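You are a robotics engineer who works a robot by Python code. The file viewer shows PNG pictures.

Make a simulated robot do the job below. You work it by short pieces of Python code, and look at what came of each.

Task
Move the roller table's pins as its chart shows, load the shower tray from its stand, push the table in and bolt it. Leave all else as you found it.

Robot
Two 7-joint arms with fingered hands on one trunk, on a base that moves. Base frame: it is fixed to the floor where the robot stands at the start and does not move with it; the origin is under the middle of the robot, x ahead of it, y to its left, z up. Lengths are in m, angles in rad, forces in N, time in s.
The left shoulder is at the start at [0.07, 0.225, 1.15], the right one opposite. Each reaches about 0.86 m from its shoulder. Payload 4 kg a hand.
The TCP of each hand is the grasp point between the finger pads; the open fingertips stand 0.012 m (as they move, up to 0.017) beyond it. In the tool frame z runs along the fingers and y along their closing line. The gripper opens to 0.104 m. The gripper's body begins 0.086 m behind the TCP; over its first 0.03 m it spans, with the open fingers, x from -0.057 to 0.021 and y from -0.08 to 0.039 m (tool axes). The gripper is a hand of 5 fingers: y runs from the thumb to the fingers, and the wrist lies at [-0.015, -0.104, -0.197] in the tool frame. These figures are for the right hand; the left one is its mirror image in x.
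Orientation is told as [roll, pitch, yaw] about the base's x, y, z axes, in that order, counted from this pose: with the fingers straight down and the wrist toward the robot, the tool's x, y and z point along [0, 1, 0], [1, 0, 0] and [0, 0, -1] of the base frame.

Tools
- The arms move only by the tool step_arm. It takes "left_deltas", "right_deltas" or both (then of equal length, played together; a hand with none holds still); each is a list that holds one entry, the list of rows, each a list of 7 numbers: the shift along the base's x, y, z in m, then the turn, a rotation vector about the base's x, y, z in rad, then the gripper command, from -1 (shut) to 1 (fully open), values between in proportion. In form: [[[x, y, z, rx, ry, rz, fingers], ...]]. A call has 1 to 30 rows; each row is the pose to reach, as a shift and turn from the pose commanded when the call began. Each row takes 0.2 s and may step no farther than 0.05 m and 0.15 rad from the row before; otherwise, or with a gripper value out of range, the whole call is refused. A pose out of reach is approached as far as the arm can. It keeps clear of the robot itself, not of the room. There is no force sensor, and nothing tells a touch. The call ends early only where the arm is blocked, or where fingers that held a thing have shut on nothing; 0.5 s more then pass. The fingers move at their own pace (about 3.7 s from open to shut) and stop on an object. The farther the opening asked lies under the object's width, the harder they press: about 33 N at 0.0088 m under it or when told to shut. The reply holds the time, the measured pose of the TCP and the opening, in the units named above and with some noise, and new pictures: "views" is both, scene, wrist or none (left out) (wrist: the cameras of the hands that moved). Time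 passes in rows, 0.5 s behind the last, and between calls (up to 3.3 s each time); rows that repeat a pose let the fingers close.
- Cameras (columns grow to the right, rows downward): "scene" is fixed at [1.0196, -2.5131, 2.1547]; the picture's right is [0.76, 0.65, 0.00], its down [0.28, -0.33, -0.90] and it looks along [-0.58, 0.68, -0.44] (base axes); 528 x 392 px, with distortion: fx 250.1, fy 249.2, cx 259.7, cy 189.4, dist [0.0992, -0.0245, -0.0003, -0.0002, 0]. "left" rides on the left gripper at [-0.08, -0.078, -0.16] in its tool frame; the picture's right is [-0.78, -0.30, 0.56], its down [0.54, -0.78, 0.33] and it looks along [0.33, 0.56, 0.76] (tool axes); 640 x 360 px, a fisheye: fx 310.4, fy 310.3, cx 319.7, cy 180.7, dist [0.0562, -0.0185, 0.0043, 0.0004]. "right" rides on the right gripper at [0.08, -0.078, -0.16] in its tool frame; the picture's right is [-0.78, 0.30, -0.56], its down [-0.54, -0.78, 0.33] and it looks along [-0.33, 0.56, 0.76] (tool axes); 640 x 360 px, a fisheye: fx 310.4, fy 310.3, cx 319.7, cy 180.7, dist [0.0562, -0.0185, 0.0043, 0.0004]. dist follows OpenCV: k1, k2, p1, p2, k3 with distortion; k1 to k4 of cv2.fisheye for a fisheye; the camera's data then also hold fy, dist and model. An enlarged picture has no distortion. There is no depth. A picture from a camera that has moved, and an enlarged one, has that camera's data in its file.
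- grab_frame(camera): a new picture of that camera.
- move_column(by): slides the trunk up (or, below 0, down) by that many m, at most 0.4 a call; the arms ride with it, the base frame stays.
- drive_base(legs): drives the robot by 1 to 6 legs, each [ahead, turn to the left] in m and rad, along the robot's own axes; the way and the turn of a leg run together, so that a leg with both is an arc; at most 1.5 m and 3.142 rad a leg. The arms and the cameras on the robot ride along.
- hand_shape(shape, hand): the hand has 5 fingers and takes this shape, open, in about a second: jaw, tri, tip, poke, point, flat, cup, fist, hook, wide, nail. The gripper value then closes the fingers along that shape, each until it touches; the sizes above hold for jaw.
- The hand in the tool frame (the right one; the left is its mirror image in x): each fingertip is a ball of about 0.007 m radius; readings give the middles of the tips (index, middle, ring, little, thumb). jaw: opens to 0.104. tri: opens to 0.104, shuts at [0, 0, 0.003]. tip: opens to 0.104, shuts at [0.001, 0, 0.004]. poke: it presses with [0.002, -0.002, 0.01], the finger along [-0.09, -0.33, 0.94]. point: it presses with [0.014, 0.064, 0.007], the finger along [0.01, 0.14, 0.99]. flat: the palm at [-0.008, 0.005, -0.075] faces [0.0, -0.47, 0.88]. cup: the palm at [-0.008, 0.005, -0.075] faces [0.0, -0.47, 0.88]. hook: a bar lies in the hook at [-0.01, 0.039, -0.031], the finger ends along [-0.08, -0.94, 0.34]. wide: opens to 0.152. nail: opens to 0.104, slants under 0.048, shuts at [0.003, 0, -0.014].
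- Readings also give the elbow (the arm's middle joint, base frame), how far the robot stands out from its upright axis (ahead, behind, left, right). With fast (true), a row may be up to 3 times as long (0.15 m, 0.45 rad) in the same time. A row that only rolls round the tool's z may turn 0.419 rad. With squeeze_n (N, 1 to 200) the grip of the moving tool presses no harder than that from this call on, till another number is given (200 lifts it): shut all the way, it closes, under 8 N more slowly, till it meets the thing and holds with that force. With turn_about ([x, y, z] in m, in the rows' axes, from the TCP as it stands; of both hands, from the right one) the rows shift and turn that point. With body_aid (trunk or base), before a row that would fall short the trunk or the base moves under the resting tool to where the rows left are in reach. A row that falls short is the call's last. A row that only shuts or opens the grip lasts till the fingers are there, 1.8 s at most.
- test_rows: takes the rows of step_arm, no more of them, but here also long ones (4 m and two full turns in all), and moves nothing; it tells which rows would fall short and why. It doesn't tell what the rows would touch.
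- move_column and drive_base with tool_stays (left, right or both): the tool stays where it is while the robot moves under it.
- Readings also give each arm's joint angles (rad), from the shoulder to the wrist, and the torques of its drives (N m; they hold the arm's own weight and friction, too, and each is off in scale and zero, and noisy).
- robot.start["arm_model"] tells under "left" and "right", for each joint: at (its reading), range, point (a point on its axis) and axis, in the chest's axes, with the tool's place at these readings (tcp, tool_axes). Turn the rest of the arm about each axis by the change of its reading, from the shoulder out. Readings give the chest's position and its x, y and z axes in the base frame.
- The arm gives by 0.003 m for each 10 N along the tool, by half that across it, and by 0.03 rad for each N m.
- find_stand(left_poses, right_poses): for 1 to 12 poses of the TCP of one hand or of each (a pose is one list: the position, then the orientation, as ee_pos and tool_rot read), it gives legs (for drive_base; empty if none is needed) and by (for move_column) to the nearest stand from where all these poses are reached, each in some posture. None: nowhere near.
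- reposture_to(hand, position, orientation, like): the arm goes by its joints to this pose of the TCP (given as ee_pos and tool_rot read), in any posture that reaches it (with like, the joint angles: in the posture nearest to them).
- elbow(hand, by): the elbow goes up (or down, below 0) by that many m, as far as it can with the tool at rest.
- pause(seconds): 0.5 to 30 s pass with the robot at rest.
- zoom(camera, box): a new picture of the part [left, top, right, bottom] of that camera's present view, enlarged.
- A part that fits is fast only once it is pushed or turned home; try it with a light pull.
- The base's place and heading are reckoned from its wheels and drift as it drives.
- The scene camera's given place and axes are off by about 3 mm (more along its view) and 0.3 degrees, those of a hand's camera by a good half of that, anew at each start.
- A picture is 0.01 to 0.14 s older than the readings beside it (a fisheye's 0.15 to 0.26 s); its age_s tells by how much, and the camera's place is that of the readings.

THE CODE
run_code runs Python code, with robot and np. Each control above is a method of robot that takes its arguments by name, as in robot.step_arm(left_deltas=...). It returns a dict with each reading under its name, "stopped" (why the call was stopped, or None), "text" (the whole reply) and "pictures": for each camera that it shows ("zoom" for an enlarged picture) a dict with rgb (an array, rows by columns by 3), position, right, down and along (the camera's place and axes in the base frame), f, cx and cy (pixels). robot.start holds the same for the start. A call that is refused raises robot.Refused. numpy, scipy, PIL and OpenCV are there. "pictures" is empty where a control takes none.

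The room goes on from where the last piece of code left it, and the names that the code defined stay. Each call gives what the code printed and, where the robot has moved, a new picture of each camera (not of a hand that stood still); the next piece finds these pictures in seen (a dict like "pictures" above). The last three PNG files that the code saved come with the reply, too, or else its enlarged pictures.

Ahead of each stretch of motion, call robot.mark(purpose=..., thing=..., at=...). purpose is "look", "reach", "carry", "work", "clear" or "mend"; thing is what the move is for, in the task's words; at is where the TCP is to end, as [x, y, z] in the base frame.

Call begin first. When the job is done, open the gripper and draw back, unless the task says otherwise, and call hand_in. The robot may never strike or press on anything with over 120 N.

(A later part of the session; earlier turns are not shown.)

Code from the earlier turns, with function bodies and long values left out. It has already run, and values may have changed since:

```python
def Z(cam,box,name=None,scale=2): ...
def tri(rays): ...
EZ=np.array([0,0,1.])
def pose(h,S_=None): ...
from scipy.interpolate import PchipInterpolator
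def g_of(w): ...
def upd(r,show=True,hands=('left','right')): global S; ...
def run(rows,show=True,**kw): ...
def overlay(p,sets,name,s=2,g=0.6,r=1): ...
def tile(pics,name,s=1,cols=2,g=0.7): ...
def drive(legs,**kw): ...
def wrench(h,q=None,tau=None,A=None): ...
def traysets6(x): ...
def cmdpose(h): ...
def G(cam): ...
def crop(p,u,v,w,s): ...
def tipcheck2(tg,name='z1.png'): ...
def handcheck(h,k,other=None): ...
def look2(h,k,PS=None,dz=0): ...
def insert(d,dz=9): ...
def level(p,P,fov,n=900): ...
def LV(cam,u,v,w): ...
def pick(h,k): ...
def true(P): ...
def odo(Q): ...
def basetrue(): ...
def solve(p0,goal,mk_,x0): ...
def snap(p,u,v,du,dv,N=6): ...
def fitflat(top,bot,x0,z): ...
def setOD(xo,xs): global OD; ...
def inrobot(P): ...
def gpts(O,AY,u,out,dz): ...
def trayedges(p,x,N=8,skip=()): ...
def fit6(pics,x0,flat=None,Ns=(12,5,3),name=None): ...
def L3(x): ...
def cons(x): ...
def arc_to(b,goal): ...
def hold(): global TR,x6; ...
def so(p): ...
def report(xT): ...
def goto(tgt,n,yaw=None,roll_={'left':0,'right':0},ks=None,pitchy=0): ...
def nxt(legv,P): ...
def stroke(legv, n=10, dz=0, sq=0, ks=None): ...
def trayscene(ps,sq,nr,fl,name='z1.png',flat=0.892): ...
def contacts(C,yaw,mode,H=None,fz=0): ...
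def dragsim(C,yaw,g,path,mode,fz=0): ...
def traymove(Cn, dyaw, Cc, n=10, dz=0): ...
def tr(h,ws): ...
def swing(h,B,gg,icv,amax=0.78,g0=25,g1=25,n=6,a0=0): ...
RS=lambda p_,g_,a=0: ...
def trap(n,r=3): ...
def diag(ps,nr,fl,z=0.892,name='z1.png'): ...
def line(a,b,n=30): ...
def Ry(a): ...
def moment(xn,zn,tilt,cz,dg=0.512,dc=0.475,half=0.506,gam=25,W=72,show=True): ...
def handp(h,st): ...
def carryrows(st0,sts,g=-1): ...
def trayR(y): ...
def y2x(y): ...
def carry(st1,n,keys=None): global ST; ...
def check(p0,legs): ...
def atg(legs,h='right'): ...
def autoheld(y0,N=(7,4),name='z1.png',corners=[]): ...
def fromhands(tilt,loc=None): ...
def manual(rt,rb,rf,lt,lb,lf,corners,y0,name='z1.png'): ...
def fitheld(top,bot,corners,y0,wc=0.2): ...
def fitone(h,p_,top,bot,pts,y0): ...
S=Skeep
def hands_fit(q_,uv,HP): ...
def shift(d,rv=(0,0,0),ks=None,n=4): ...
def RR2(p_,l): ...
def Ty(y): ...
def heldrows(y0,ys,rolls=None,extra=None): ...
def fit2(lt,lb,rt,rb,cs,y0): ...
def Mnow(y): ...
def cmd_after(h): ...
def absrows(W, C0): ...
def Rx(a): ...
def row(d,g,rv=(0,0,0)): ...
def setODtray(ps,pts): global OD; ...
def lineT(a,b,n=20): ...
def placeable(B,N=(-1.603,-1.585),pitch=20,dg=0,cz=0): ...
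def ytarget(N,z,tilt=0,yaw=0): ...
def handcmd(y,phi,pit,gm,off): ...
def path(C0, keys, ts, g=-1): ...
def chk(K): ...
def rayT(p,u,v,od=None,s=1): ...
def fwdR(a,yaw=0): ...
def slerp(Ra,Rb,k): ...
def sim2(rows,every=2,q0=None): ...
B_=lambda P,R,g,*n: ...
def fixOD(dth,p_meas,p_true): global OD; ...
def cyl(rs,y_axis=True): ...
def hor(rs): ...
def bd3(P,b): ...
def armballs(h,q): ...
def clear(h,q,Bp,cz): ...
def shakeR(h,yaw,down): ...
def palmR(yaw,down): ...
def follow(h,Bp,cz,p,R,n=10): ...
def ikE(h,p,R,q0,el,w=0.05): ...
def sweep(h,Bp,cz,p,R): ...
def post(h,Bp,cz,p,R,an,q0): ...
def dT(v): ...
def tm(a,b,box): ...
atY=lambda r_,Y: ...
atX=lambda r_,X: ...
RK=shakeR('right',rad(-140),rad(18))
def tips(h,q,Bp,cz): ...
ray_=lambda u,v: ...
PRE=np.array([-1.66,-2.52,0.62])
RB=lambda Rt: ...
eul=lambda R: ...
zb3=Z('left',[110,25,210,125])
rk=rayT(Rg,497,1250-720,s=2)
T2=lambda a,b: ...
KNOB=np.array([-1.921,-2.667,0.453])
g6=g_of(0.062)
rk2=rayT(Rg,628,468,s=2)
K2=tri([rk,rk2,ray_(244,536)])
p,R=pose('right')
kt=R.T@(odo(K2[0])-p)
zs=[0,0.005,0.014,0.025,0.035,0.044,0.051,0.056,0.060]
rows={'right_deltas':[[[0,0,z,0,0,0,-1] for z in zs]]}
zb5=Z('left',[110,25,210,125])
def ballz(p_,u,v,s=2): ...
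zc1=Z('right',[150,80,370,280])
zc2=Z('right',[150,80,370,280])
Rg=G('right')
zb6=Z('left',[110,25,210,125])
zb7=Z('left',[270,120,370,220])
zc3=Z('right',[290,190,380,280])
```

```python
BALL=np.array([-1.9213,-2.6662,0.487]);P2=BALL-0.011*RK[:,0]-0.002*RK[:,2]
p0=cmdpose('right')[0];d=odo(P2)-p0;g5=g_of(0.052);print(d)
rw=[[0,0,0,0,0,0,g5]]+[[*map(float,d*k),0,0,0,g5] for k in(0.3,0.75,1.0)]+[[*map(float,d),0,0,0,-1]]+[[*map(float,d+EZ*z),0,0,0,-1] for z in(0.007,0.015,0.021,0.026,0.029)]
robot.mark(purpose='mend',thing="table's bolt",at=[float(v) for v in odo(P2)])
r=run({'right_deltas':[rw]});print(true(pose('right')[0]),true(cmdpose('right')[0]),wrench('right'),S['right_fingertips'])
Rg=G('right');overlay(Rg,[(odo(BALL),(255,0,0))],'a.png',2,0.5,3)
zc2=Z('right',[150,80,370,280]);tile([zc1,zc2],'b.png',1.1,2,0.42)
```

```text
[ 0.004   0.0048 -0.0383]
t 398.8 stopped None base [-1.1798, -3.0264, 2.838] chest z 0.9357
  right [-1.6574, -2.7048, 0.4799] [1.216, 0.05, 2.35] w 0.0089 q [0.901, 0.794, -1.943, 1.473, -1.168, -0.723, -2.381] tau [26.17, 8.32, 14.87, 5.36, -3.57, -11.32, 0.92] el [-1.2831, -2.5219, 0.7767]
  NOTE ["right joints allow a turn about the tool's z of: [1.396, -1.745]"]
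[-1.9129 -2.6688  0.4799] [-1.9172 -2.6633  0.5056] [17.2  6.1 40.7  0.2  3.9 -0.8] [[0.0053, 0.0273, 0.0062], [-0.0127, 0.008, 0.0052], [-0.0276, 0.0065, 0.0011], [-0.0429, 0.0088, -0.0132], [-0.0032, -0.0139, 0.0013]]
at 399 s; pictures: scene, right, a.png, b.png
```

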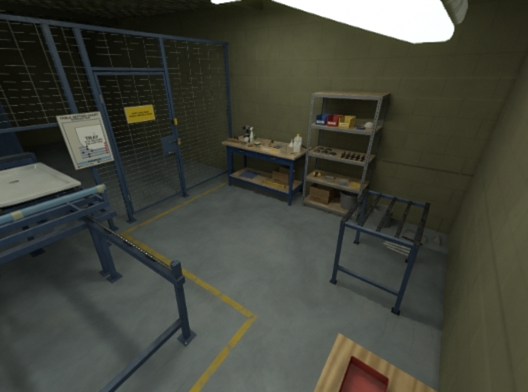

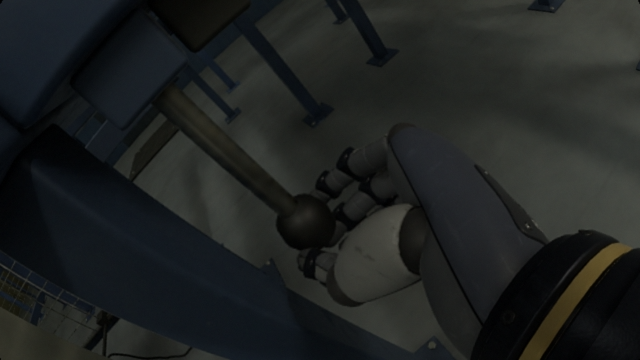

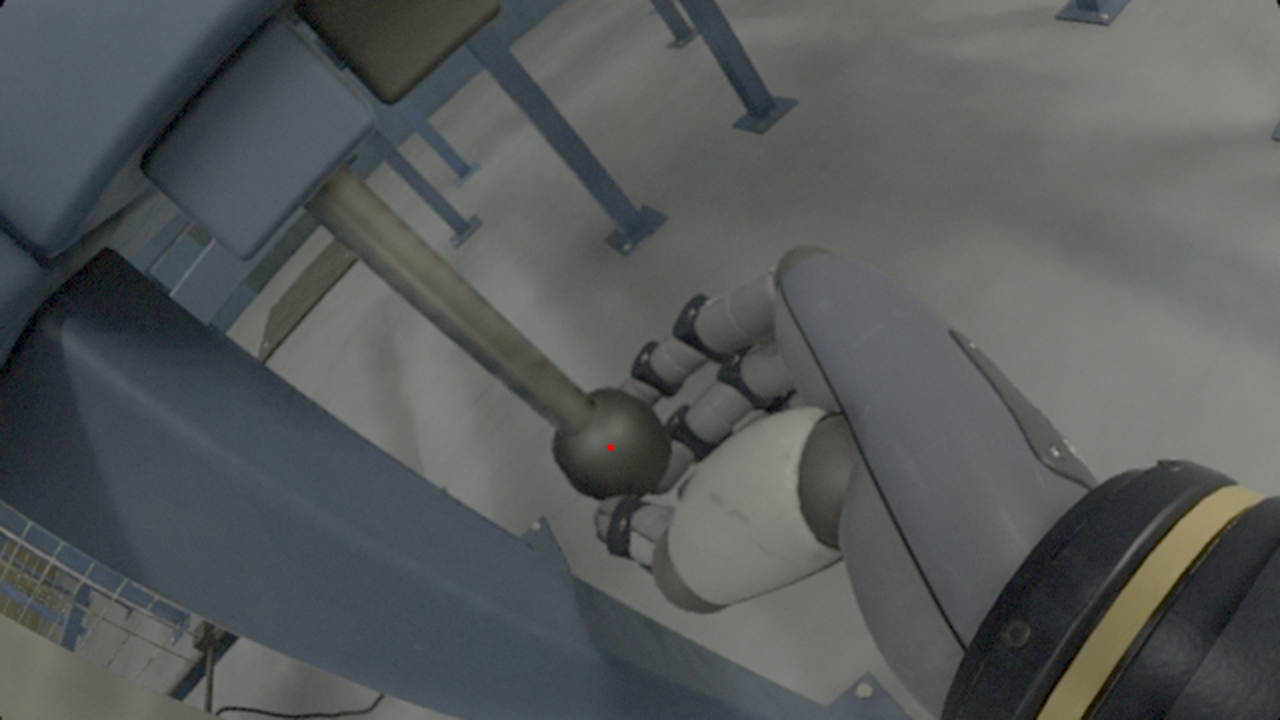

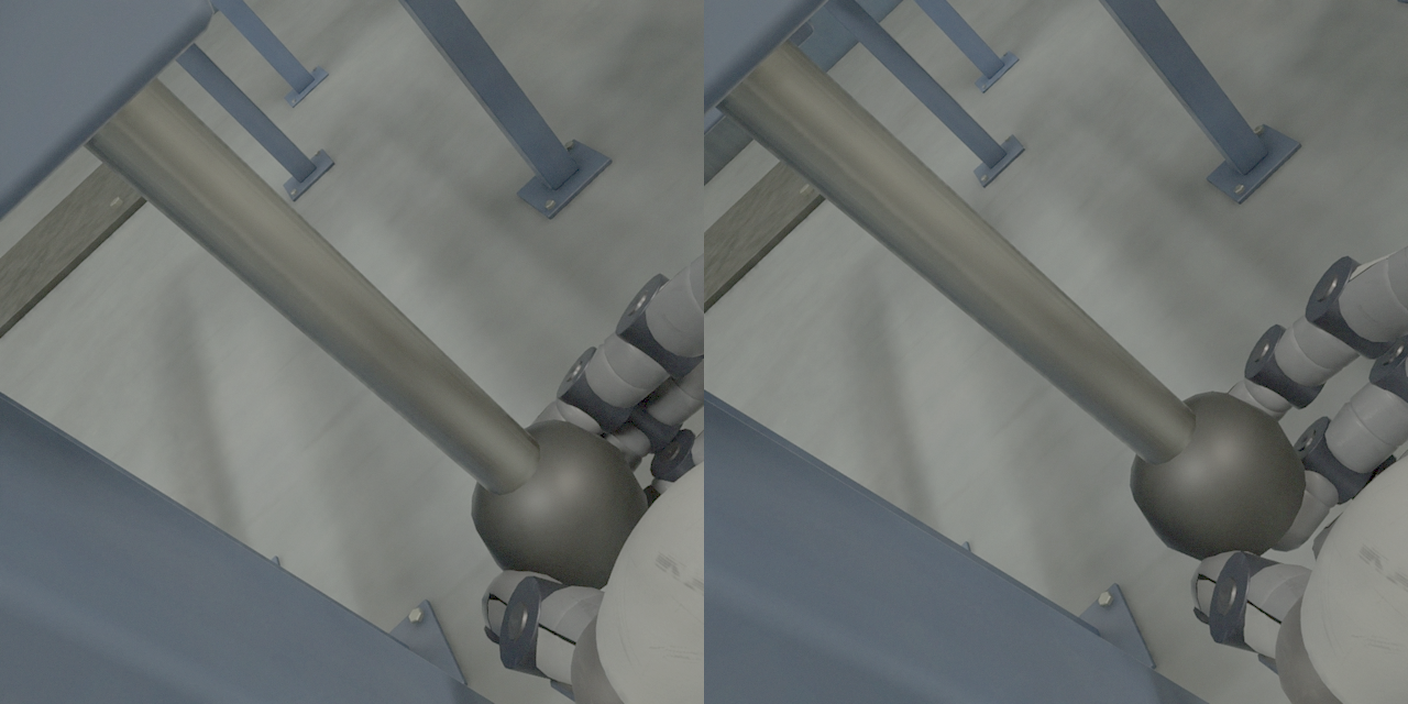

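```python
p0=cmdpose('right')[0];d0=-EZ*0.026
rw=[[*map(float,d0*k),0,0,0,g6] for k in(0.45,0.85,1.0,1.0)]
Pw=PchipInterpolator([-1,0,4,11,12],np.array([d0,d0,d0-dT(RK[:,2]*0.085),odo(PRE)-p0,odo(PRE)-p0]))(np.arange(1,12))
rw+=[[*map(float,p_),0,0,0,float(g_)] for p_,g_ in zip(Pw,np.r_[[g6]*3,np.linspace(g6,1,8)])]
rows={'right_deltas':[rw]};qq=sim2(rows,3);t=robot.test_rows(**rows)['text'].split('\n')[0];print(t)
if 'every row' in t:
    robot.mark(purpose='clear',thing="table's bolt",at=[float(v) for v in odo(PRE)])
    r=run(rows)
    Rg=G('right');overlay(Rg,[(odo(BALL),(255,0,0)),(odo(KNOB),(0,255,0))],'a.png',2,0.5,3)
    zb2b=Z('right',[45,105,145,205]);zb6=Z('left',[110,25,210,125]);tile([zb2b,zb6],'b.png',1.1,2,0.42)
```

```text
right
0 [ 0.89  0.8  -1.93  1.48 -1.17 -0.79 -2.42] 0.0 tcp [-1.917 -2.663  0.494] el [-1.53 -2.51  0.78] wr [-1.7  -2.63  0.54] cam [-1.77 -2.65  0.62]
3 [ 0.87  0.77 -1.93  1.43 -1.2  -0.8  -2.38] 0.0 tcp [-1.917 -2.663  0.48 ] el [-1.53 -2.52  0.77] wr [-1.7  -2.63  0.53] cam [-1.77 -2.65  0.61]
6 [ 0.89  0.92 -1.96  1.53 -1.29 -0.81 -2.31] 0.0 tcp [-1.876 -2.627  0.497] el [-1.5  -2.5   0.79] wr [-1.66 -2.59  0.54] cam [-1.73 -2.61  0.62]
9 [ 0.92  1.2  -2.02  1.71 -1.47 -0.81 -2.2 ] 0.0 tcp [-1.797 -2.58   0.538] el [-1.43 -2.47  0.84] wr [-1.58 -2.54  0.59] cam [-1.65 -2.56  0.66]
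12 [ 0.94  1.58 -2.05  1.87 -1.81 -0.8  -1.94] 0.0 tcp [-1.691 -2.533  0.601] el [-1.32 -2.48  0.92] wr [-1.48 -2.5   0.65] cam [-1.54 -2.52  0.73]
14 [ 0.93  1.69 -2.03  1.89 -1.94 -0.81 -1.83] 0.0 tcp [-1.66 -2.52  0.62] el [-1.3  -2.49  0.94] wr [-1.44 -2.48  0.67] cam [-1.51 -2.5   0.75]
every row is in reach
t 402.3 stopped None base [-1.1798, -3.0264, 2.838] chest z 0.9344
  right [-1.4149, -2.5384, 0.6227] [1.247, 0.001, 2.346] w 0.0986 q [0.934, 1.691, -2.021, 1.873, -1.993, -0.785, -1.752] tau [1.47, 10.61, 2.08, 0.06, -0.36, -1.62, -0.28] el [-1.0547, -2.4819, 0.9423]
  NOTE ["right joints allow a turn about the tool's z of: [0.698, -2.094]"]
at 402 s; pictures: scene, right, a.png, b.png
```

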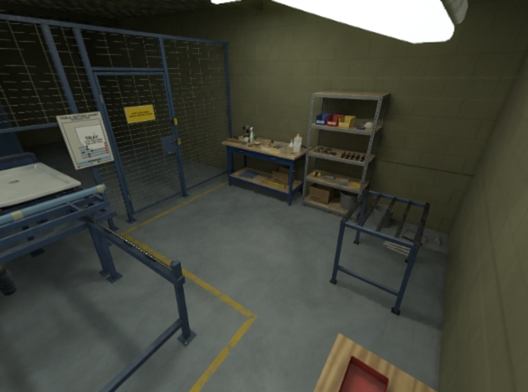

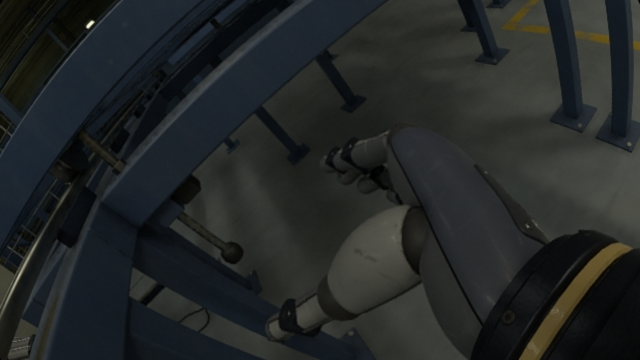

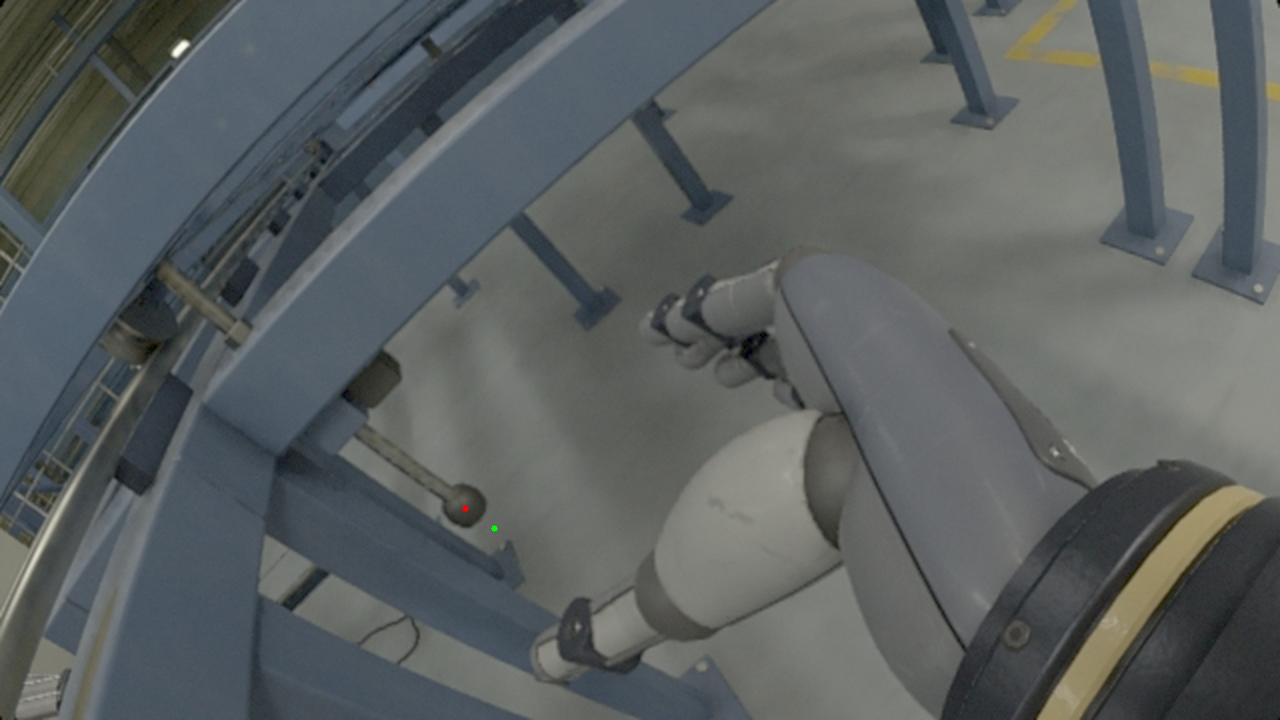

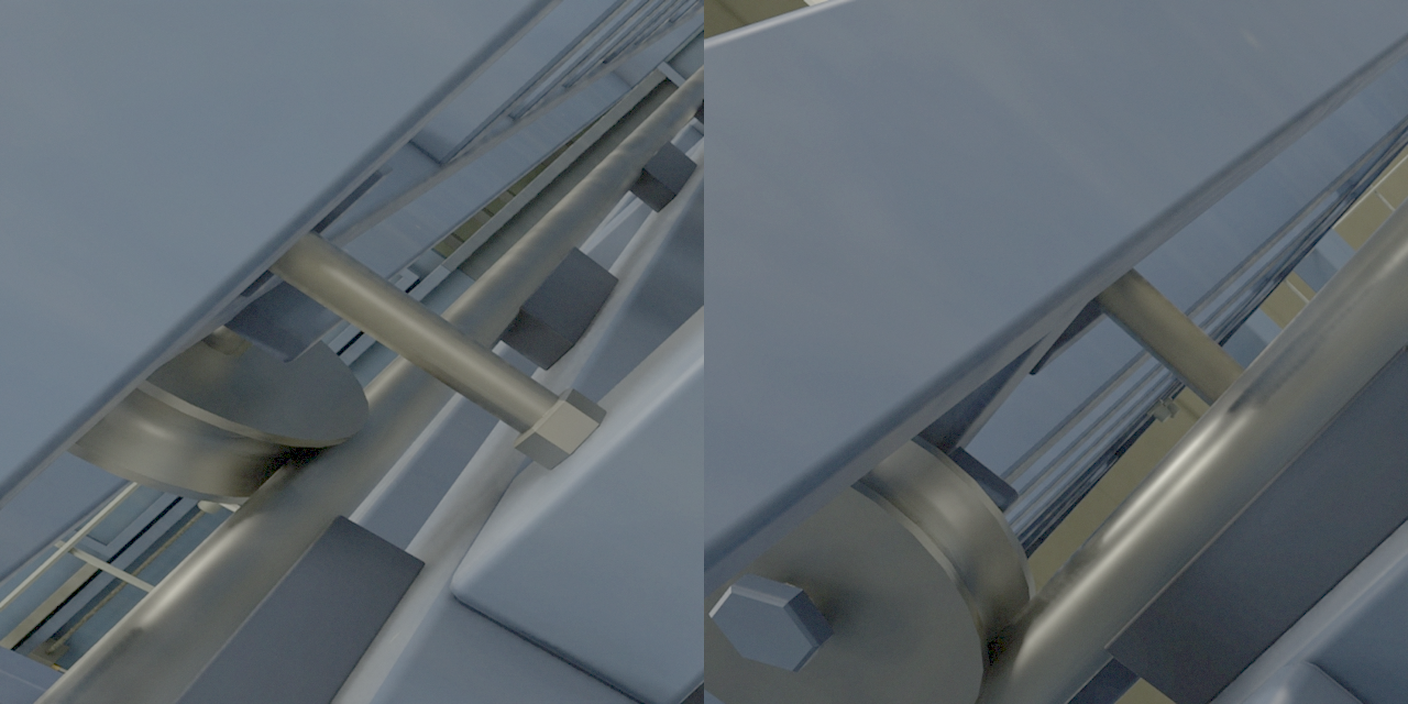

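```python
za=Z('right',[180,0,250,55]);zb=Z('right',[130,50,190,105]);tile([za,zb],'c.png',1,2,0.42)
robot.mark(purpose='clear',thing="roller table",at=[float(v) for v in odo(PRE+EZ*0.28)])
r=robot.move_column(by=0.28);upd(r)
Lg=G('left');Rg=G('right');tile([Lg,Rg],'b.png',2,1,0.5)
ps=Z('scene',[0,150,130,240]);x=y2x(ytarget((-1.610-1.302,-1.591),0.931,0));overlay(so(ps),traysets6(x)[:2],'a.png',2)
```

```text
t 406.0 stopped None base [-1.1797, -3.0264, 2.838] chest z 1.2158
  left [-1.4963, -2.9687, 0.8959] [-0.009, -0.35, 1.743] w 0.0784 q [-0.269, 0.19, -0.216, 2.442, 0.782, -1.344, -0.634] tau [3.17, 0.14, 0.35, 5.49, 0.46, 0.98, -0.09] el [-1.2644, -3.2965, 0.8967]
  right [-1.4148, -2.5374, 0.9009] [1.247, 0.001, 2.346] w 0.0983 q [0.993, 1.693, -2.075, 1.869, -2.002, -0.778, -1.749] tau [1.38, 9.26, 2.14, 0.18, -0.18, -1.64, -0.29] el [-1.0535, -2.4852, 1.22]
at 406 s; pictures: scene, right, left, c.png, b.png, a.png
```

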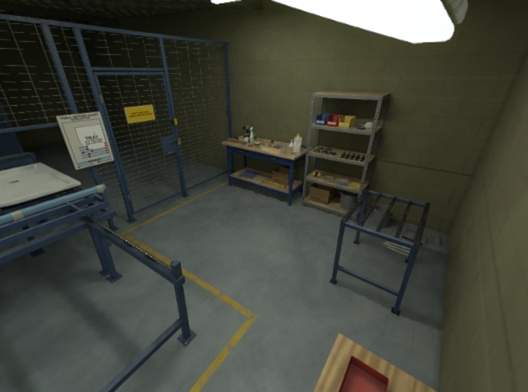

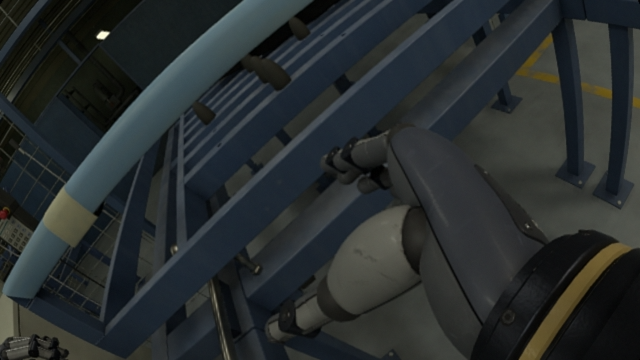

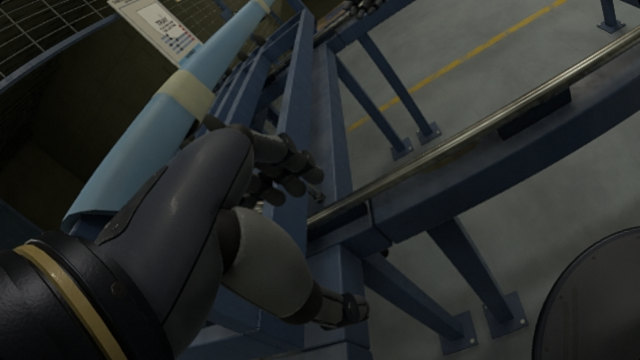

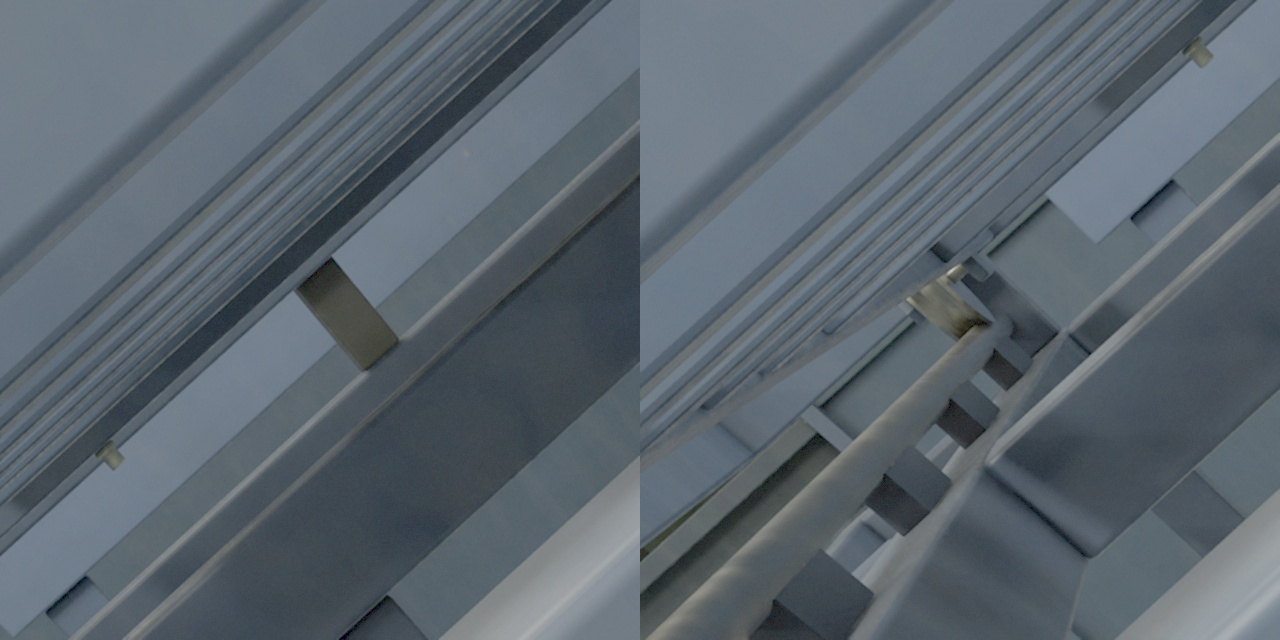

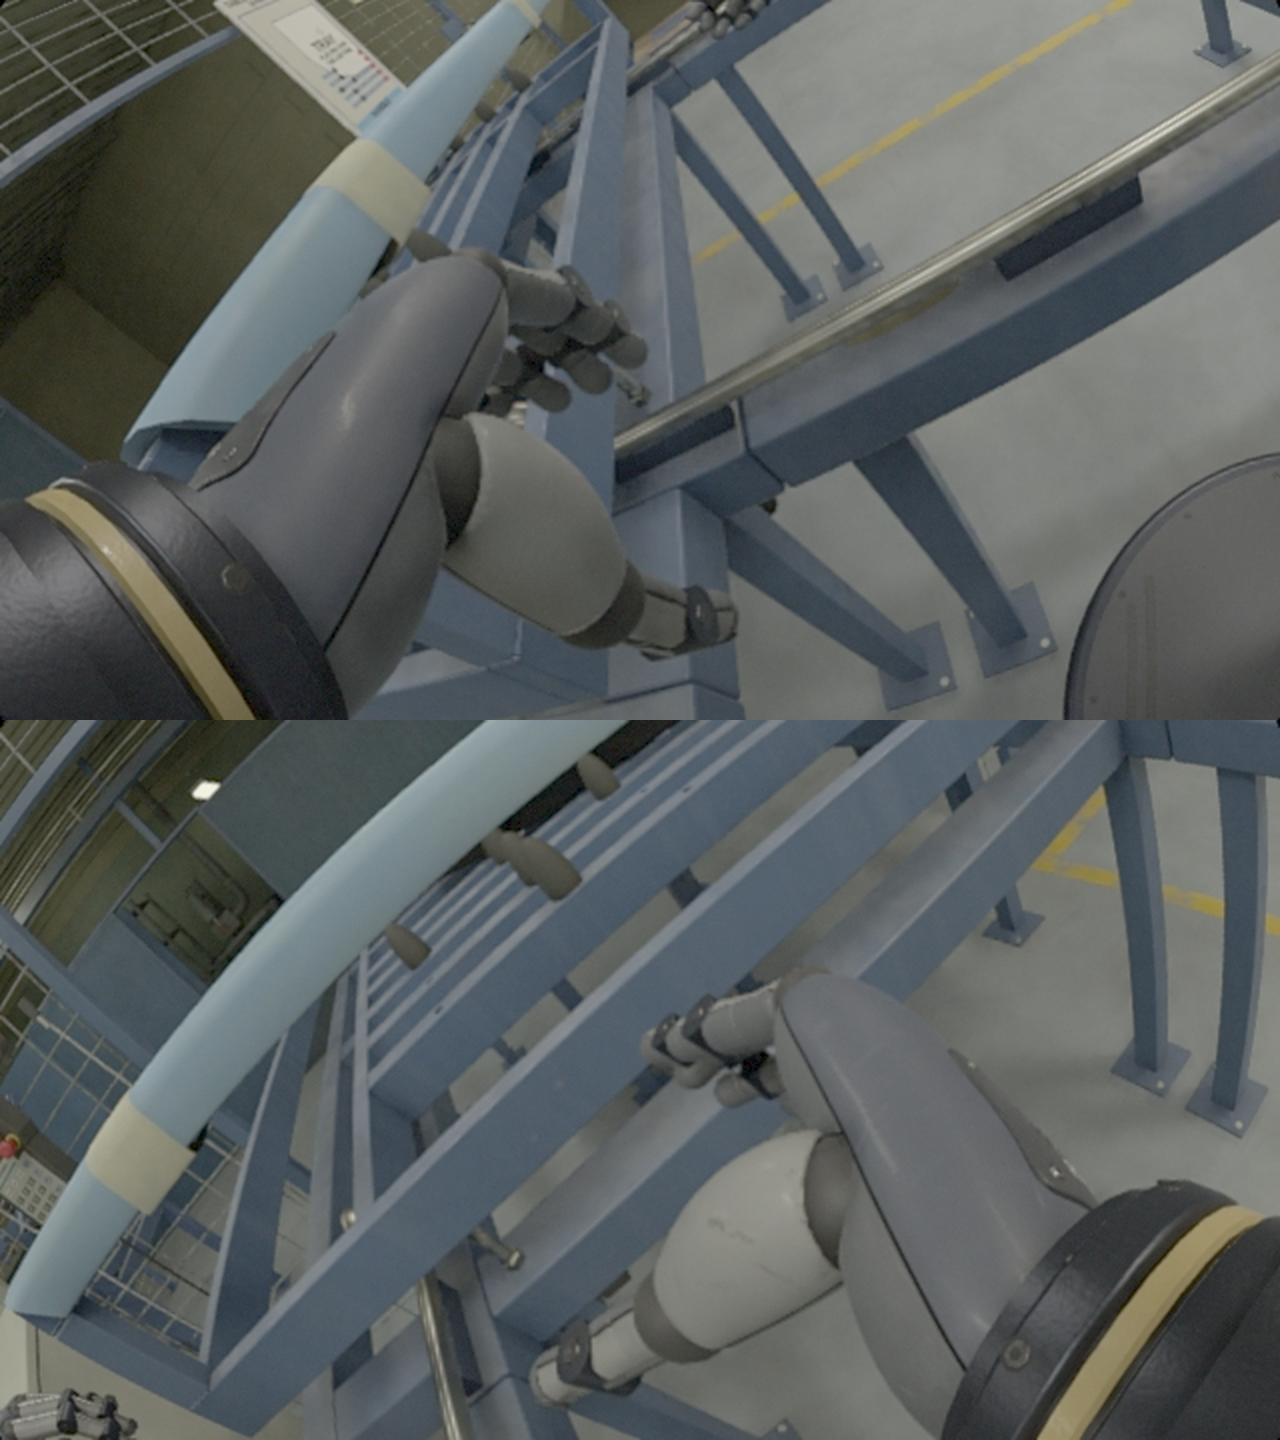

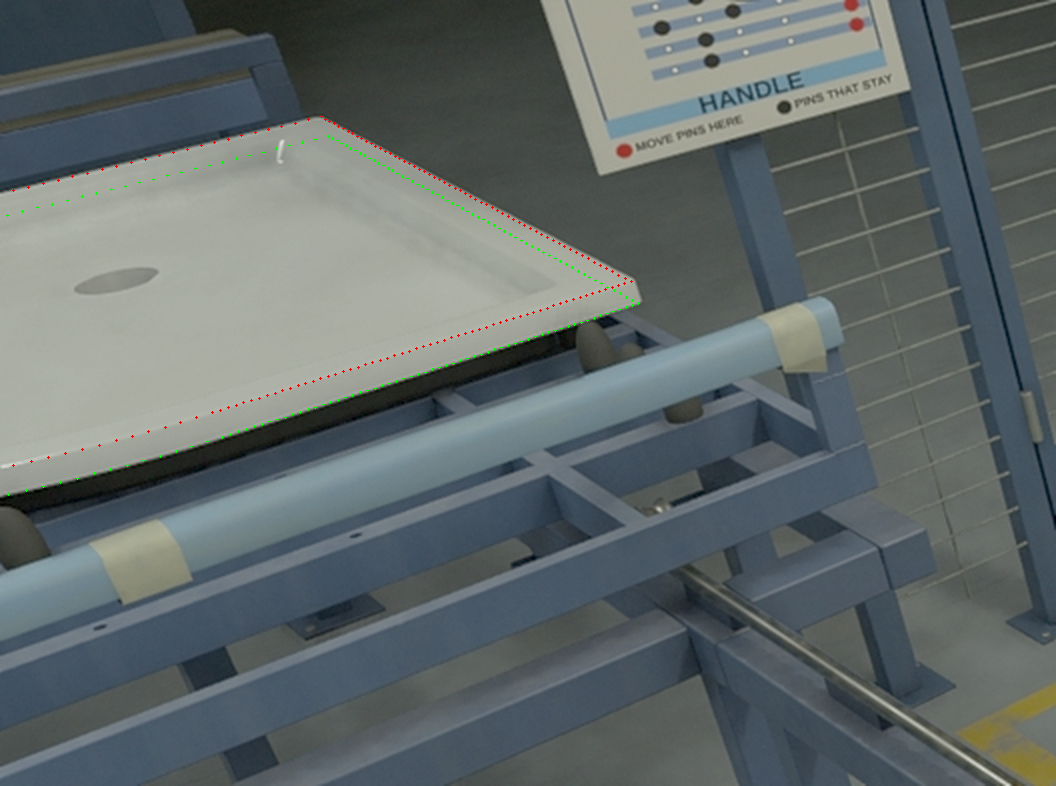

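```python
robot.mark(purpose='clear',thing="roller table",at=atg([[-0.22,0]],'right'))
r=drive([[-0.22,0]])
Rg=G('right');Lg=G('left');overlay(Rg,[(odo(BALL),(255,0,0)),(odo(KNOB),(0,255,0))],'a.png',2,0.5,2);overlay(Lg,[(odo(BALL),(255,0,0)),(odo(KNOB),(0,255,0))],'b.png',2,0.5,2)
```

```text
t 408.1 stopped None base [-0.9609, -3.0934, 2.828] chest z 1.2147
  left [-1.2824, -3.0334, 0.8963] [-0.011, -0.352, 1.735] w 0.0784 q [-0.267, 0.19, -0.216, 2.443, 0.782, -1.346, -0.632] tau [3.11, 0.25, 0.54, 5.85, 0.45, 0.92, -0.07] el [-1.0552, -3.3616, 0.8979]
  right [-1.1969, -2.6023, 0.9023] [1.25, 0.001, 2.336] w 0.0985 q [0.993, 1.695, -2.073, 1.871, -2.004, -0.777, -1.747] tau [1.09, 10.47, 2.62, 0.69, -0.16, -1.5, -0.35] el [-0.8369, -2.5504, 1.2217]
 room pose [-1.2138 -3.0032  2.7451]
at 408 s; pictures: scene, right, left, a.png, b.png
```

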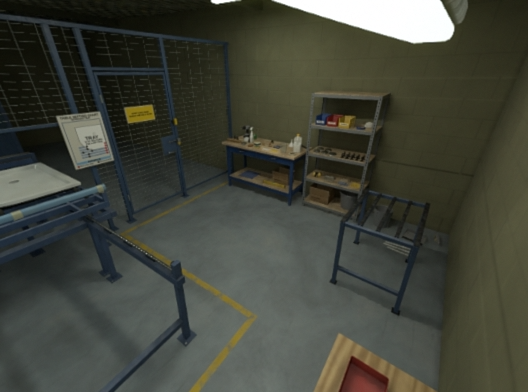

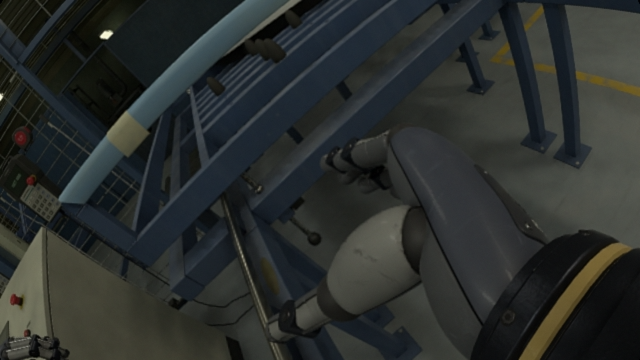

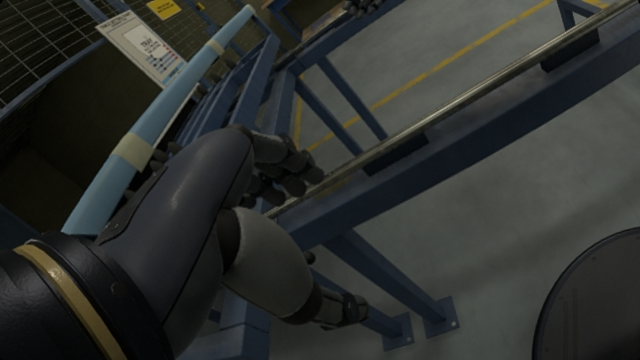

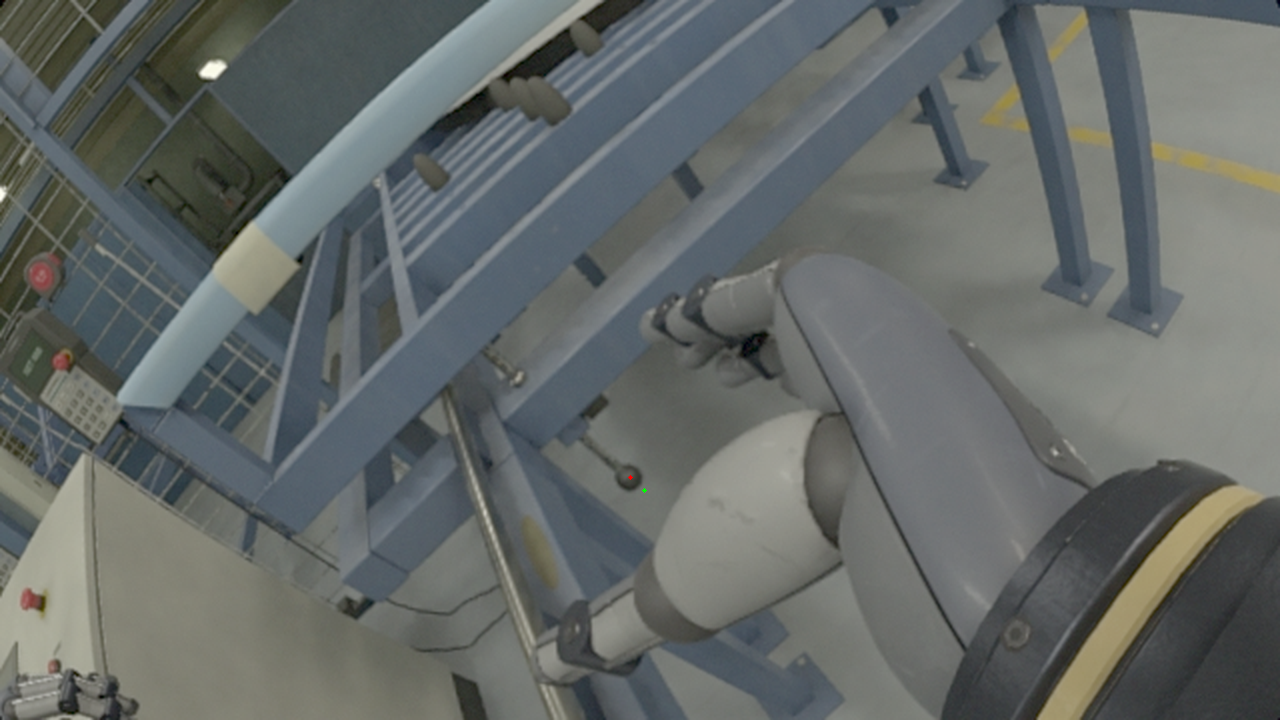

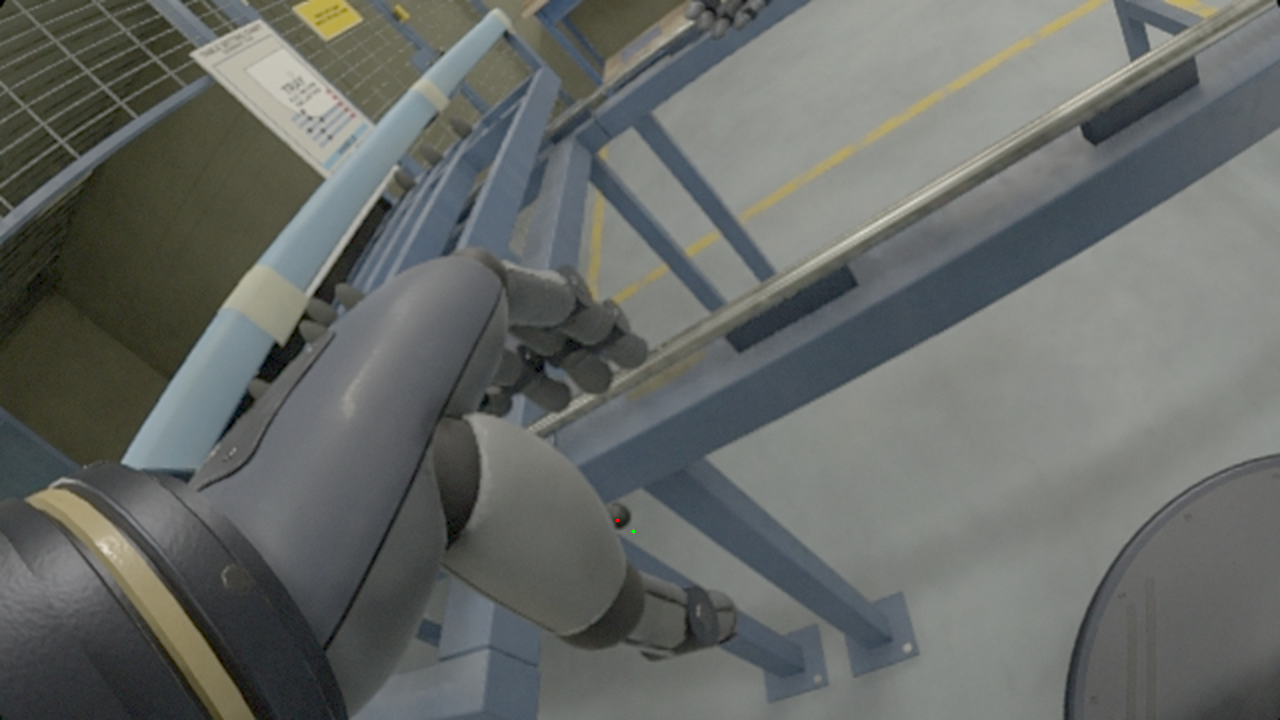

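Request:
hand_in()

```text
Handed in.
```

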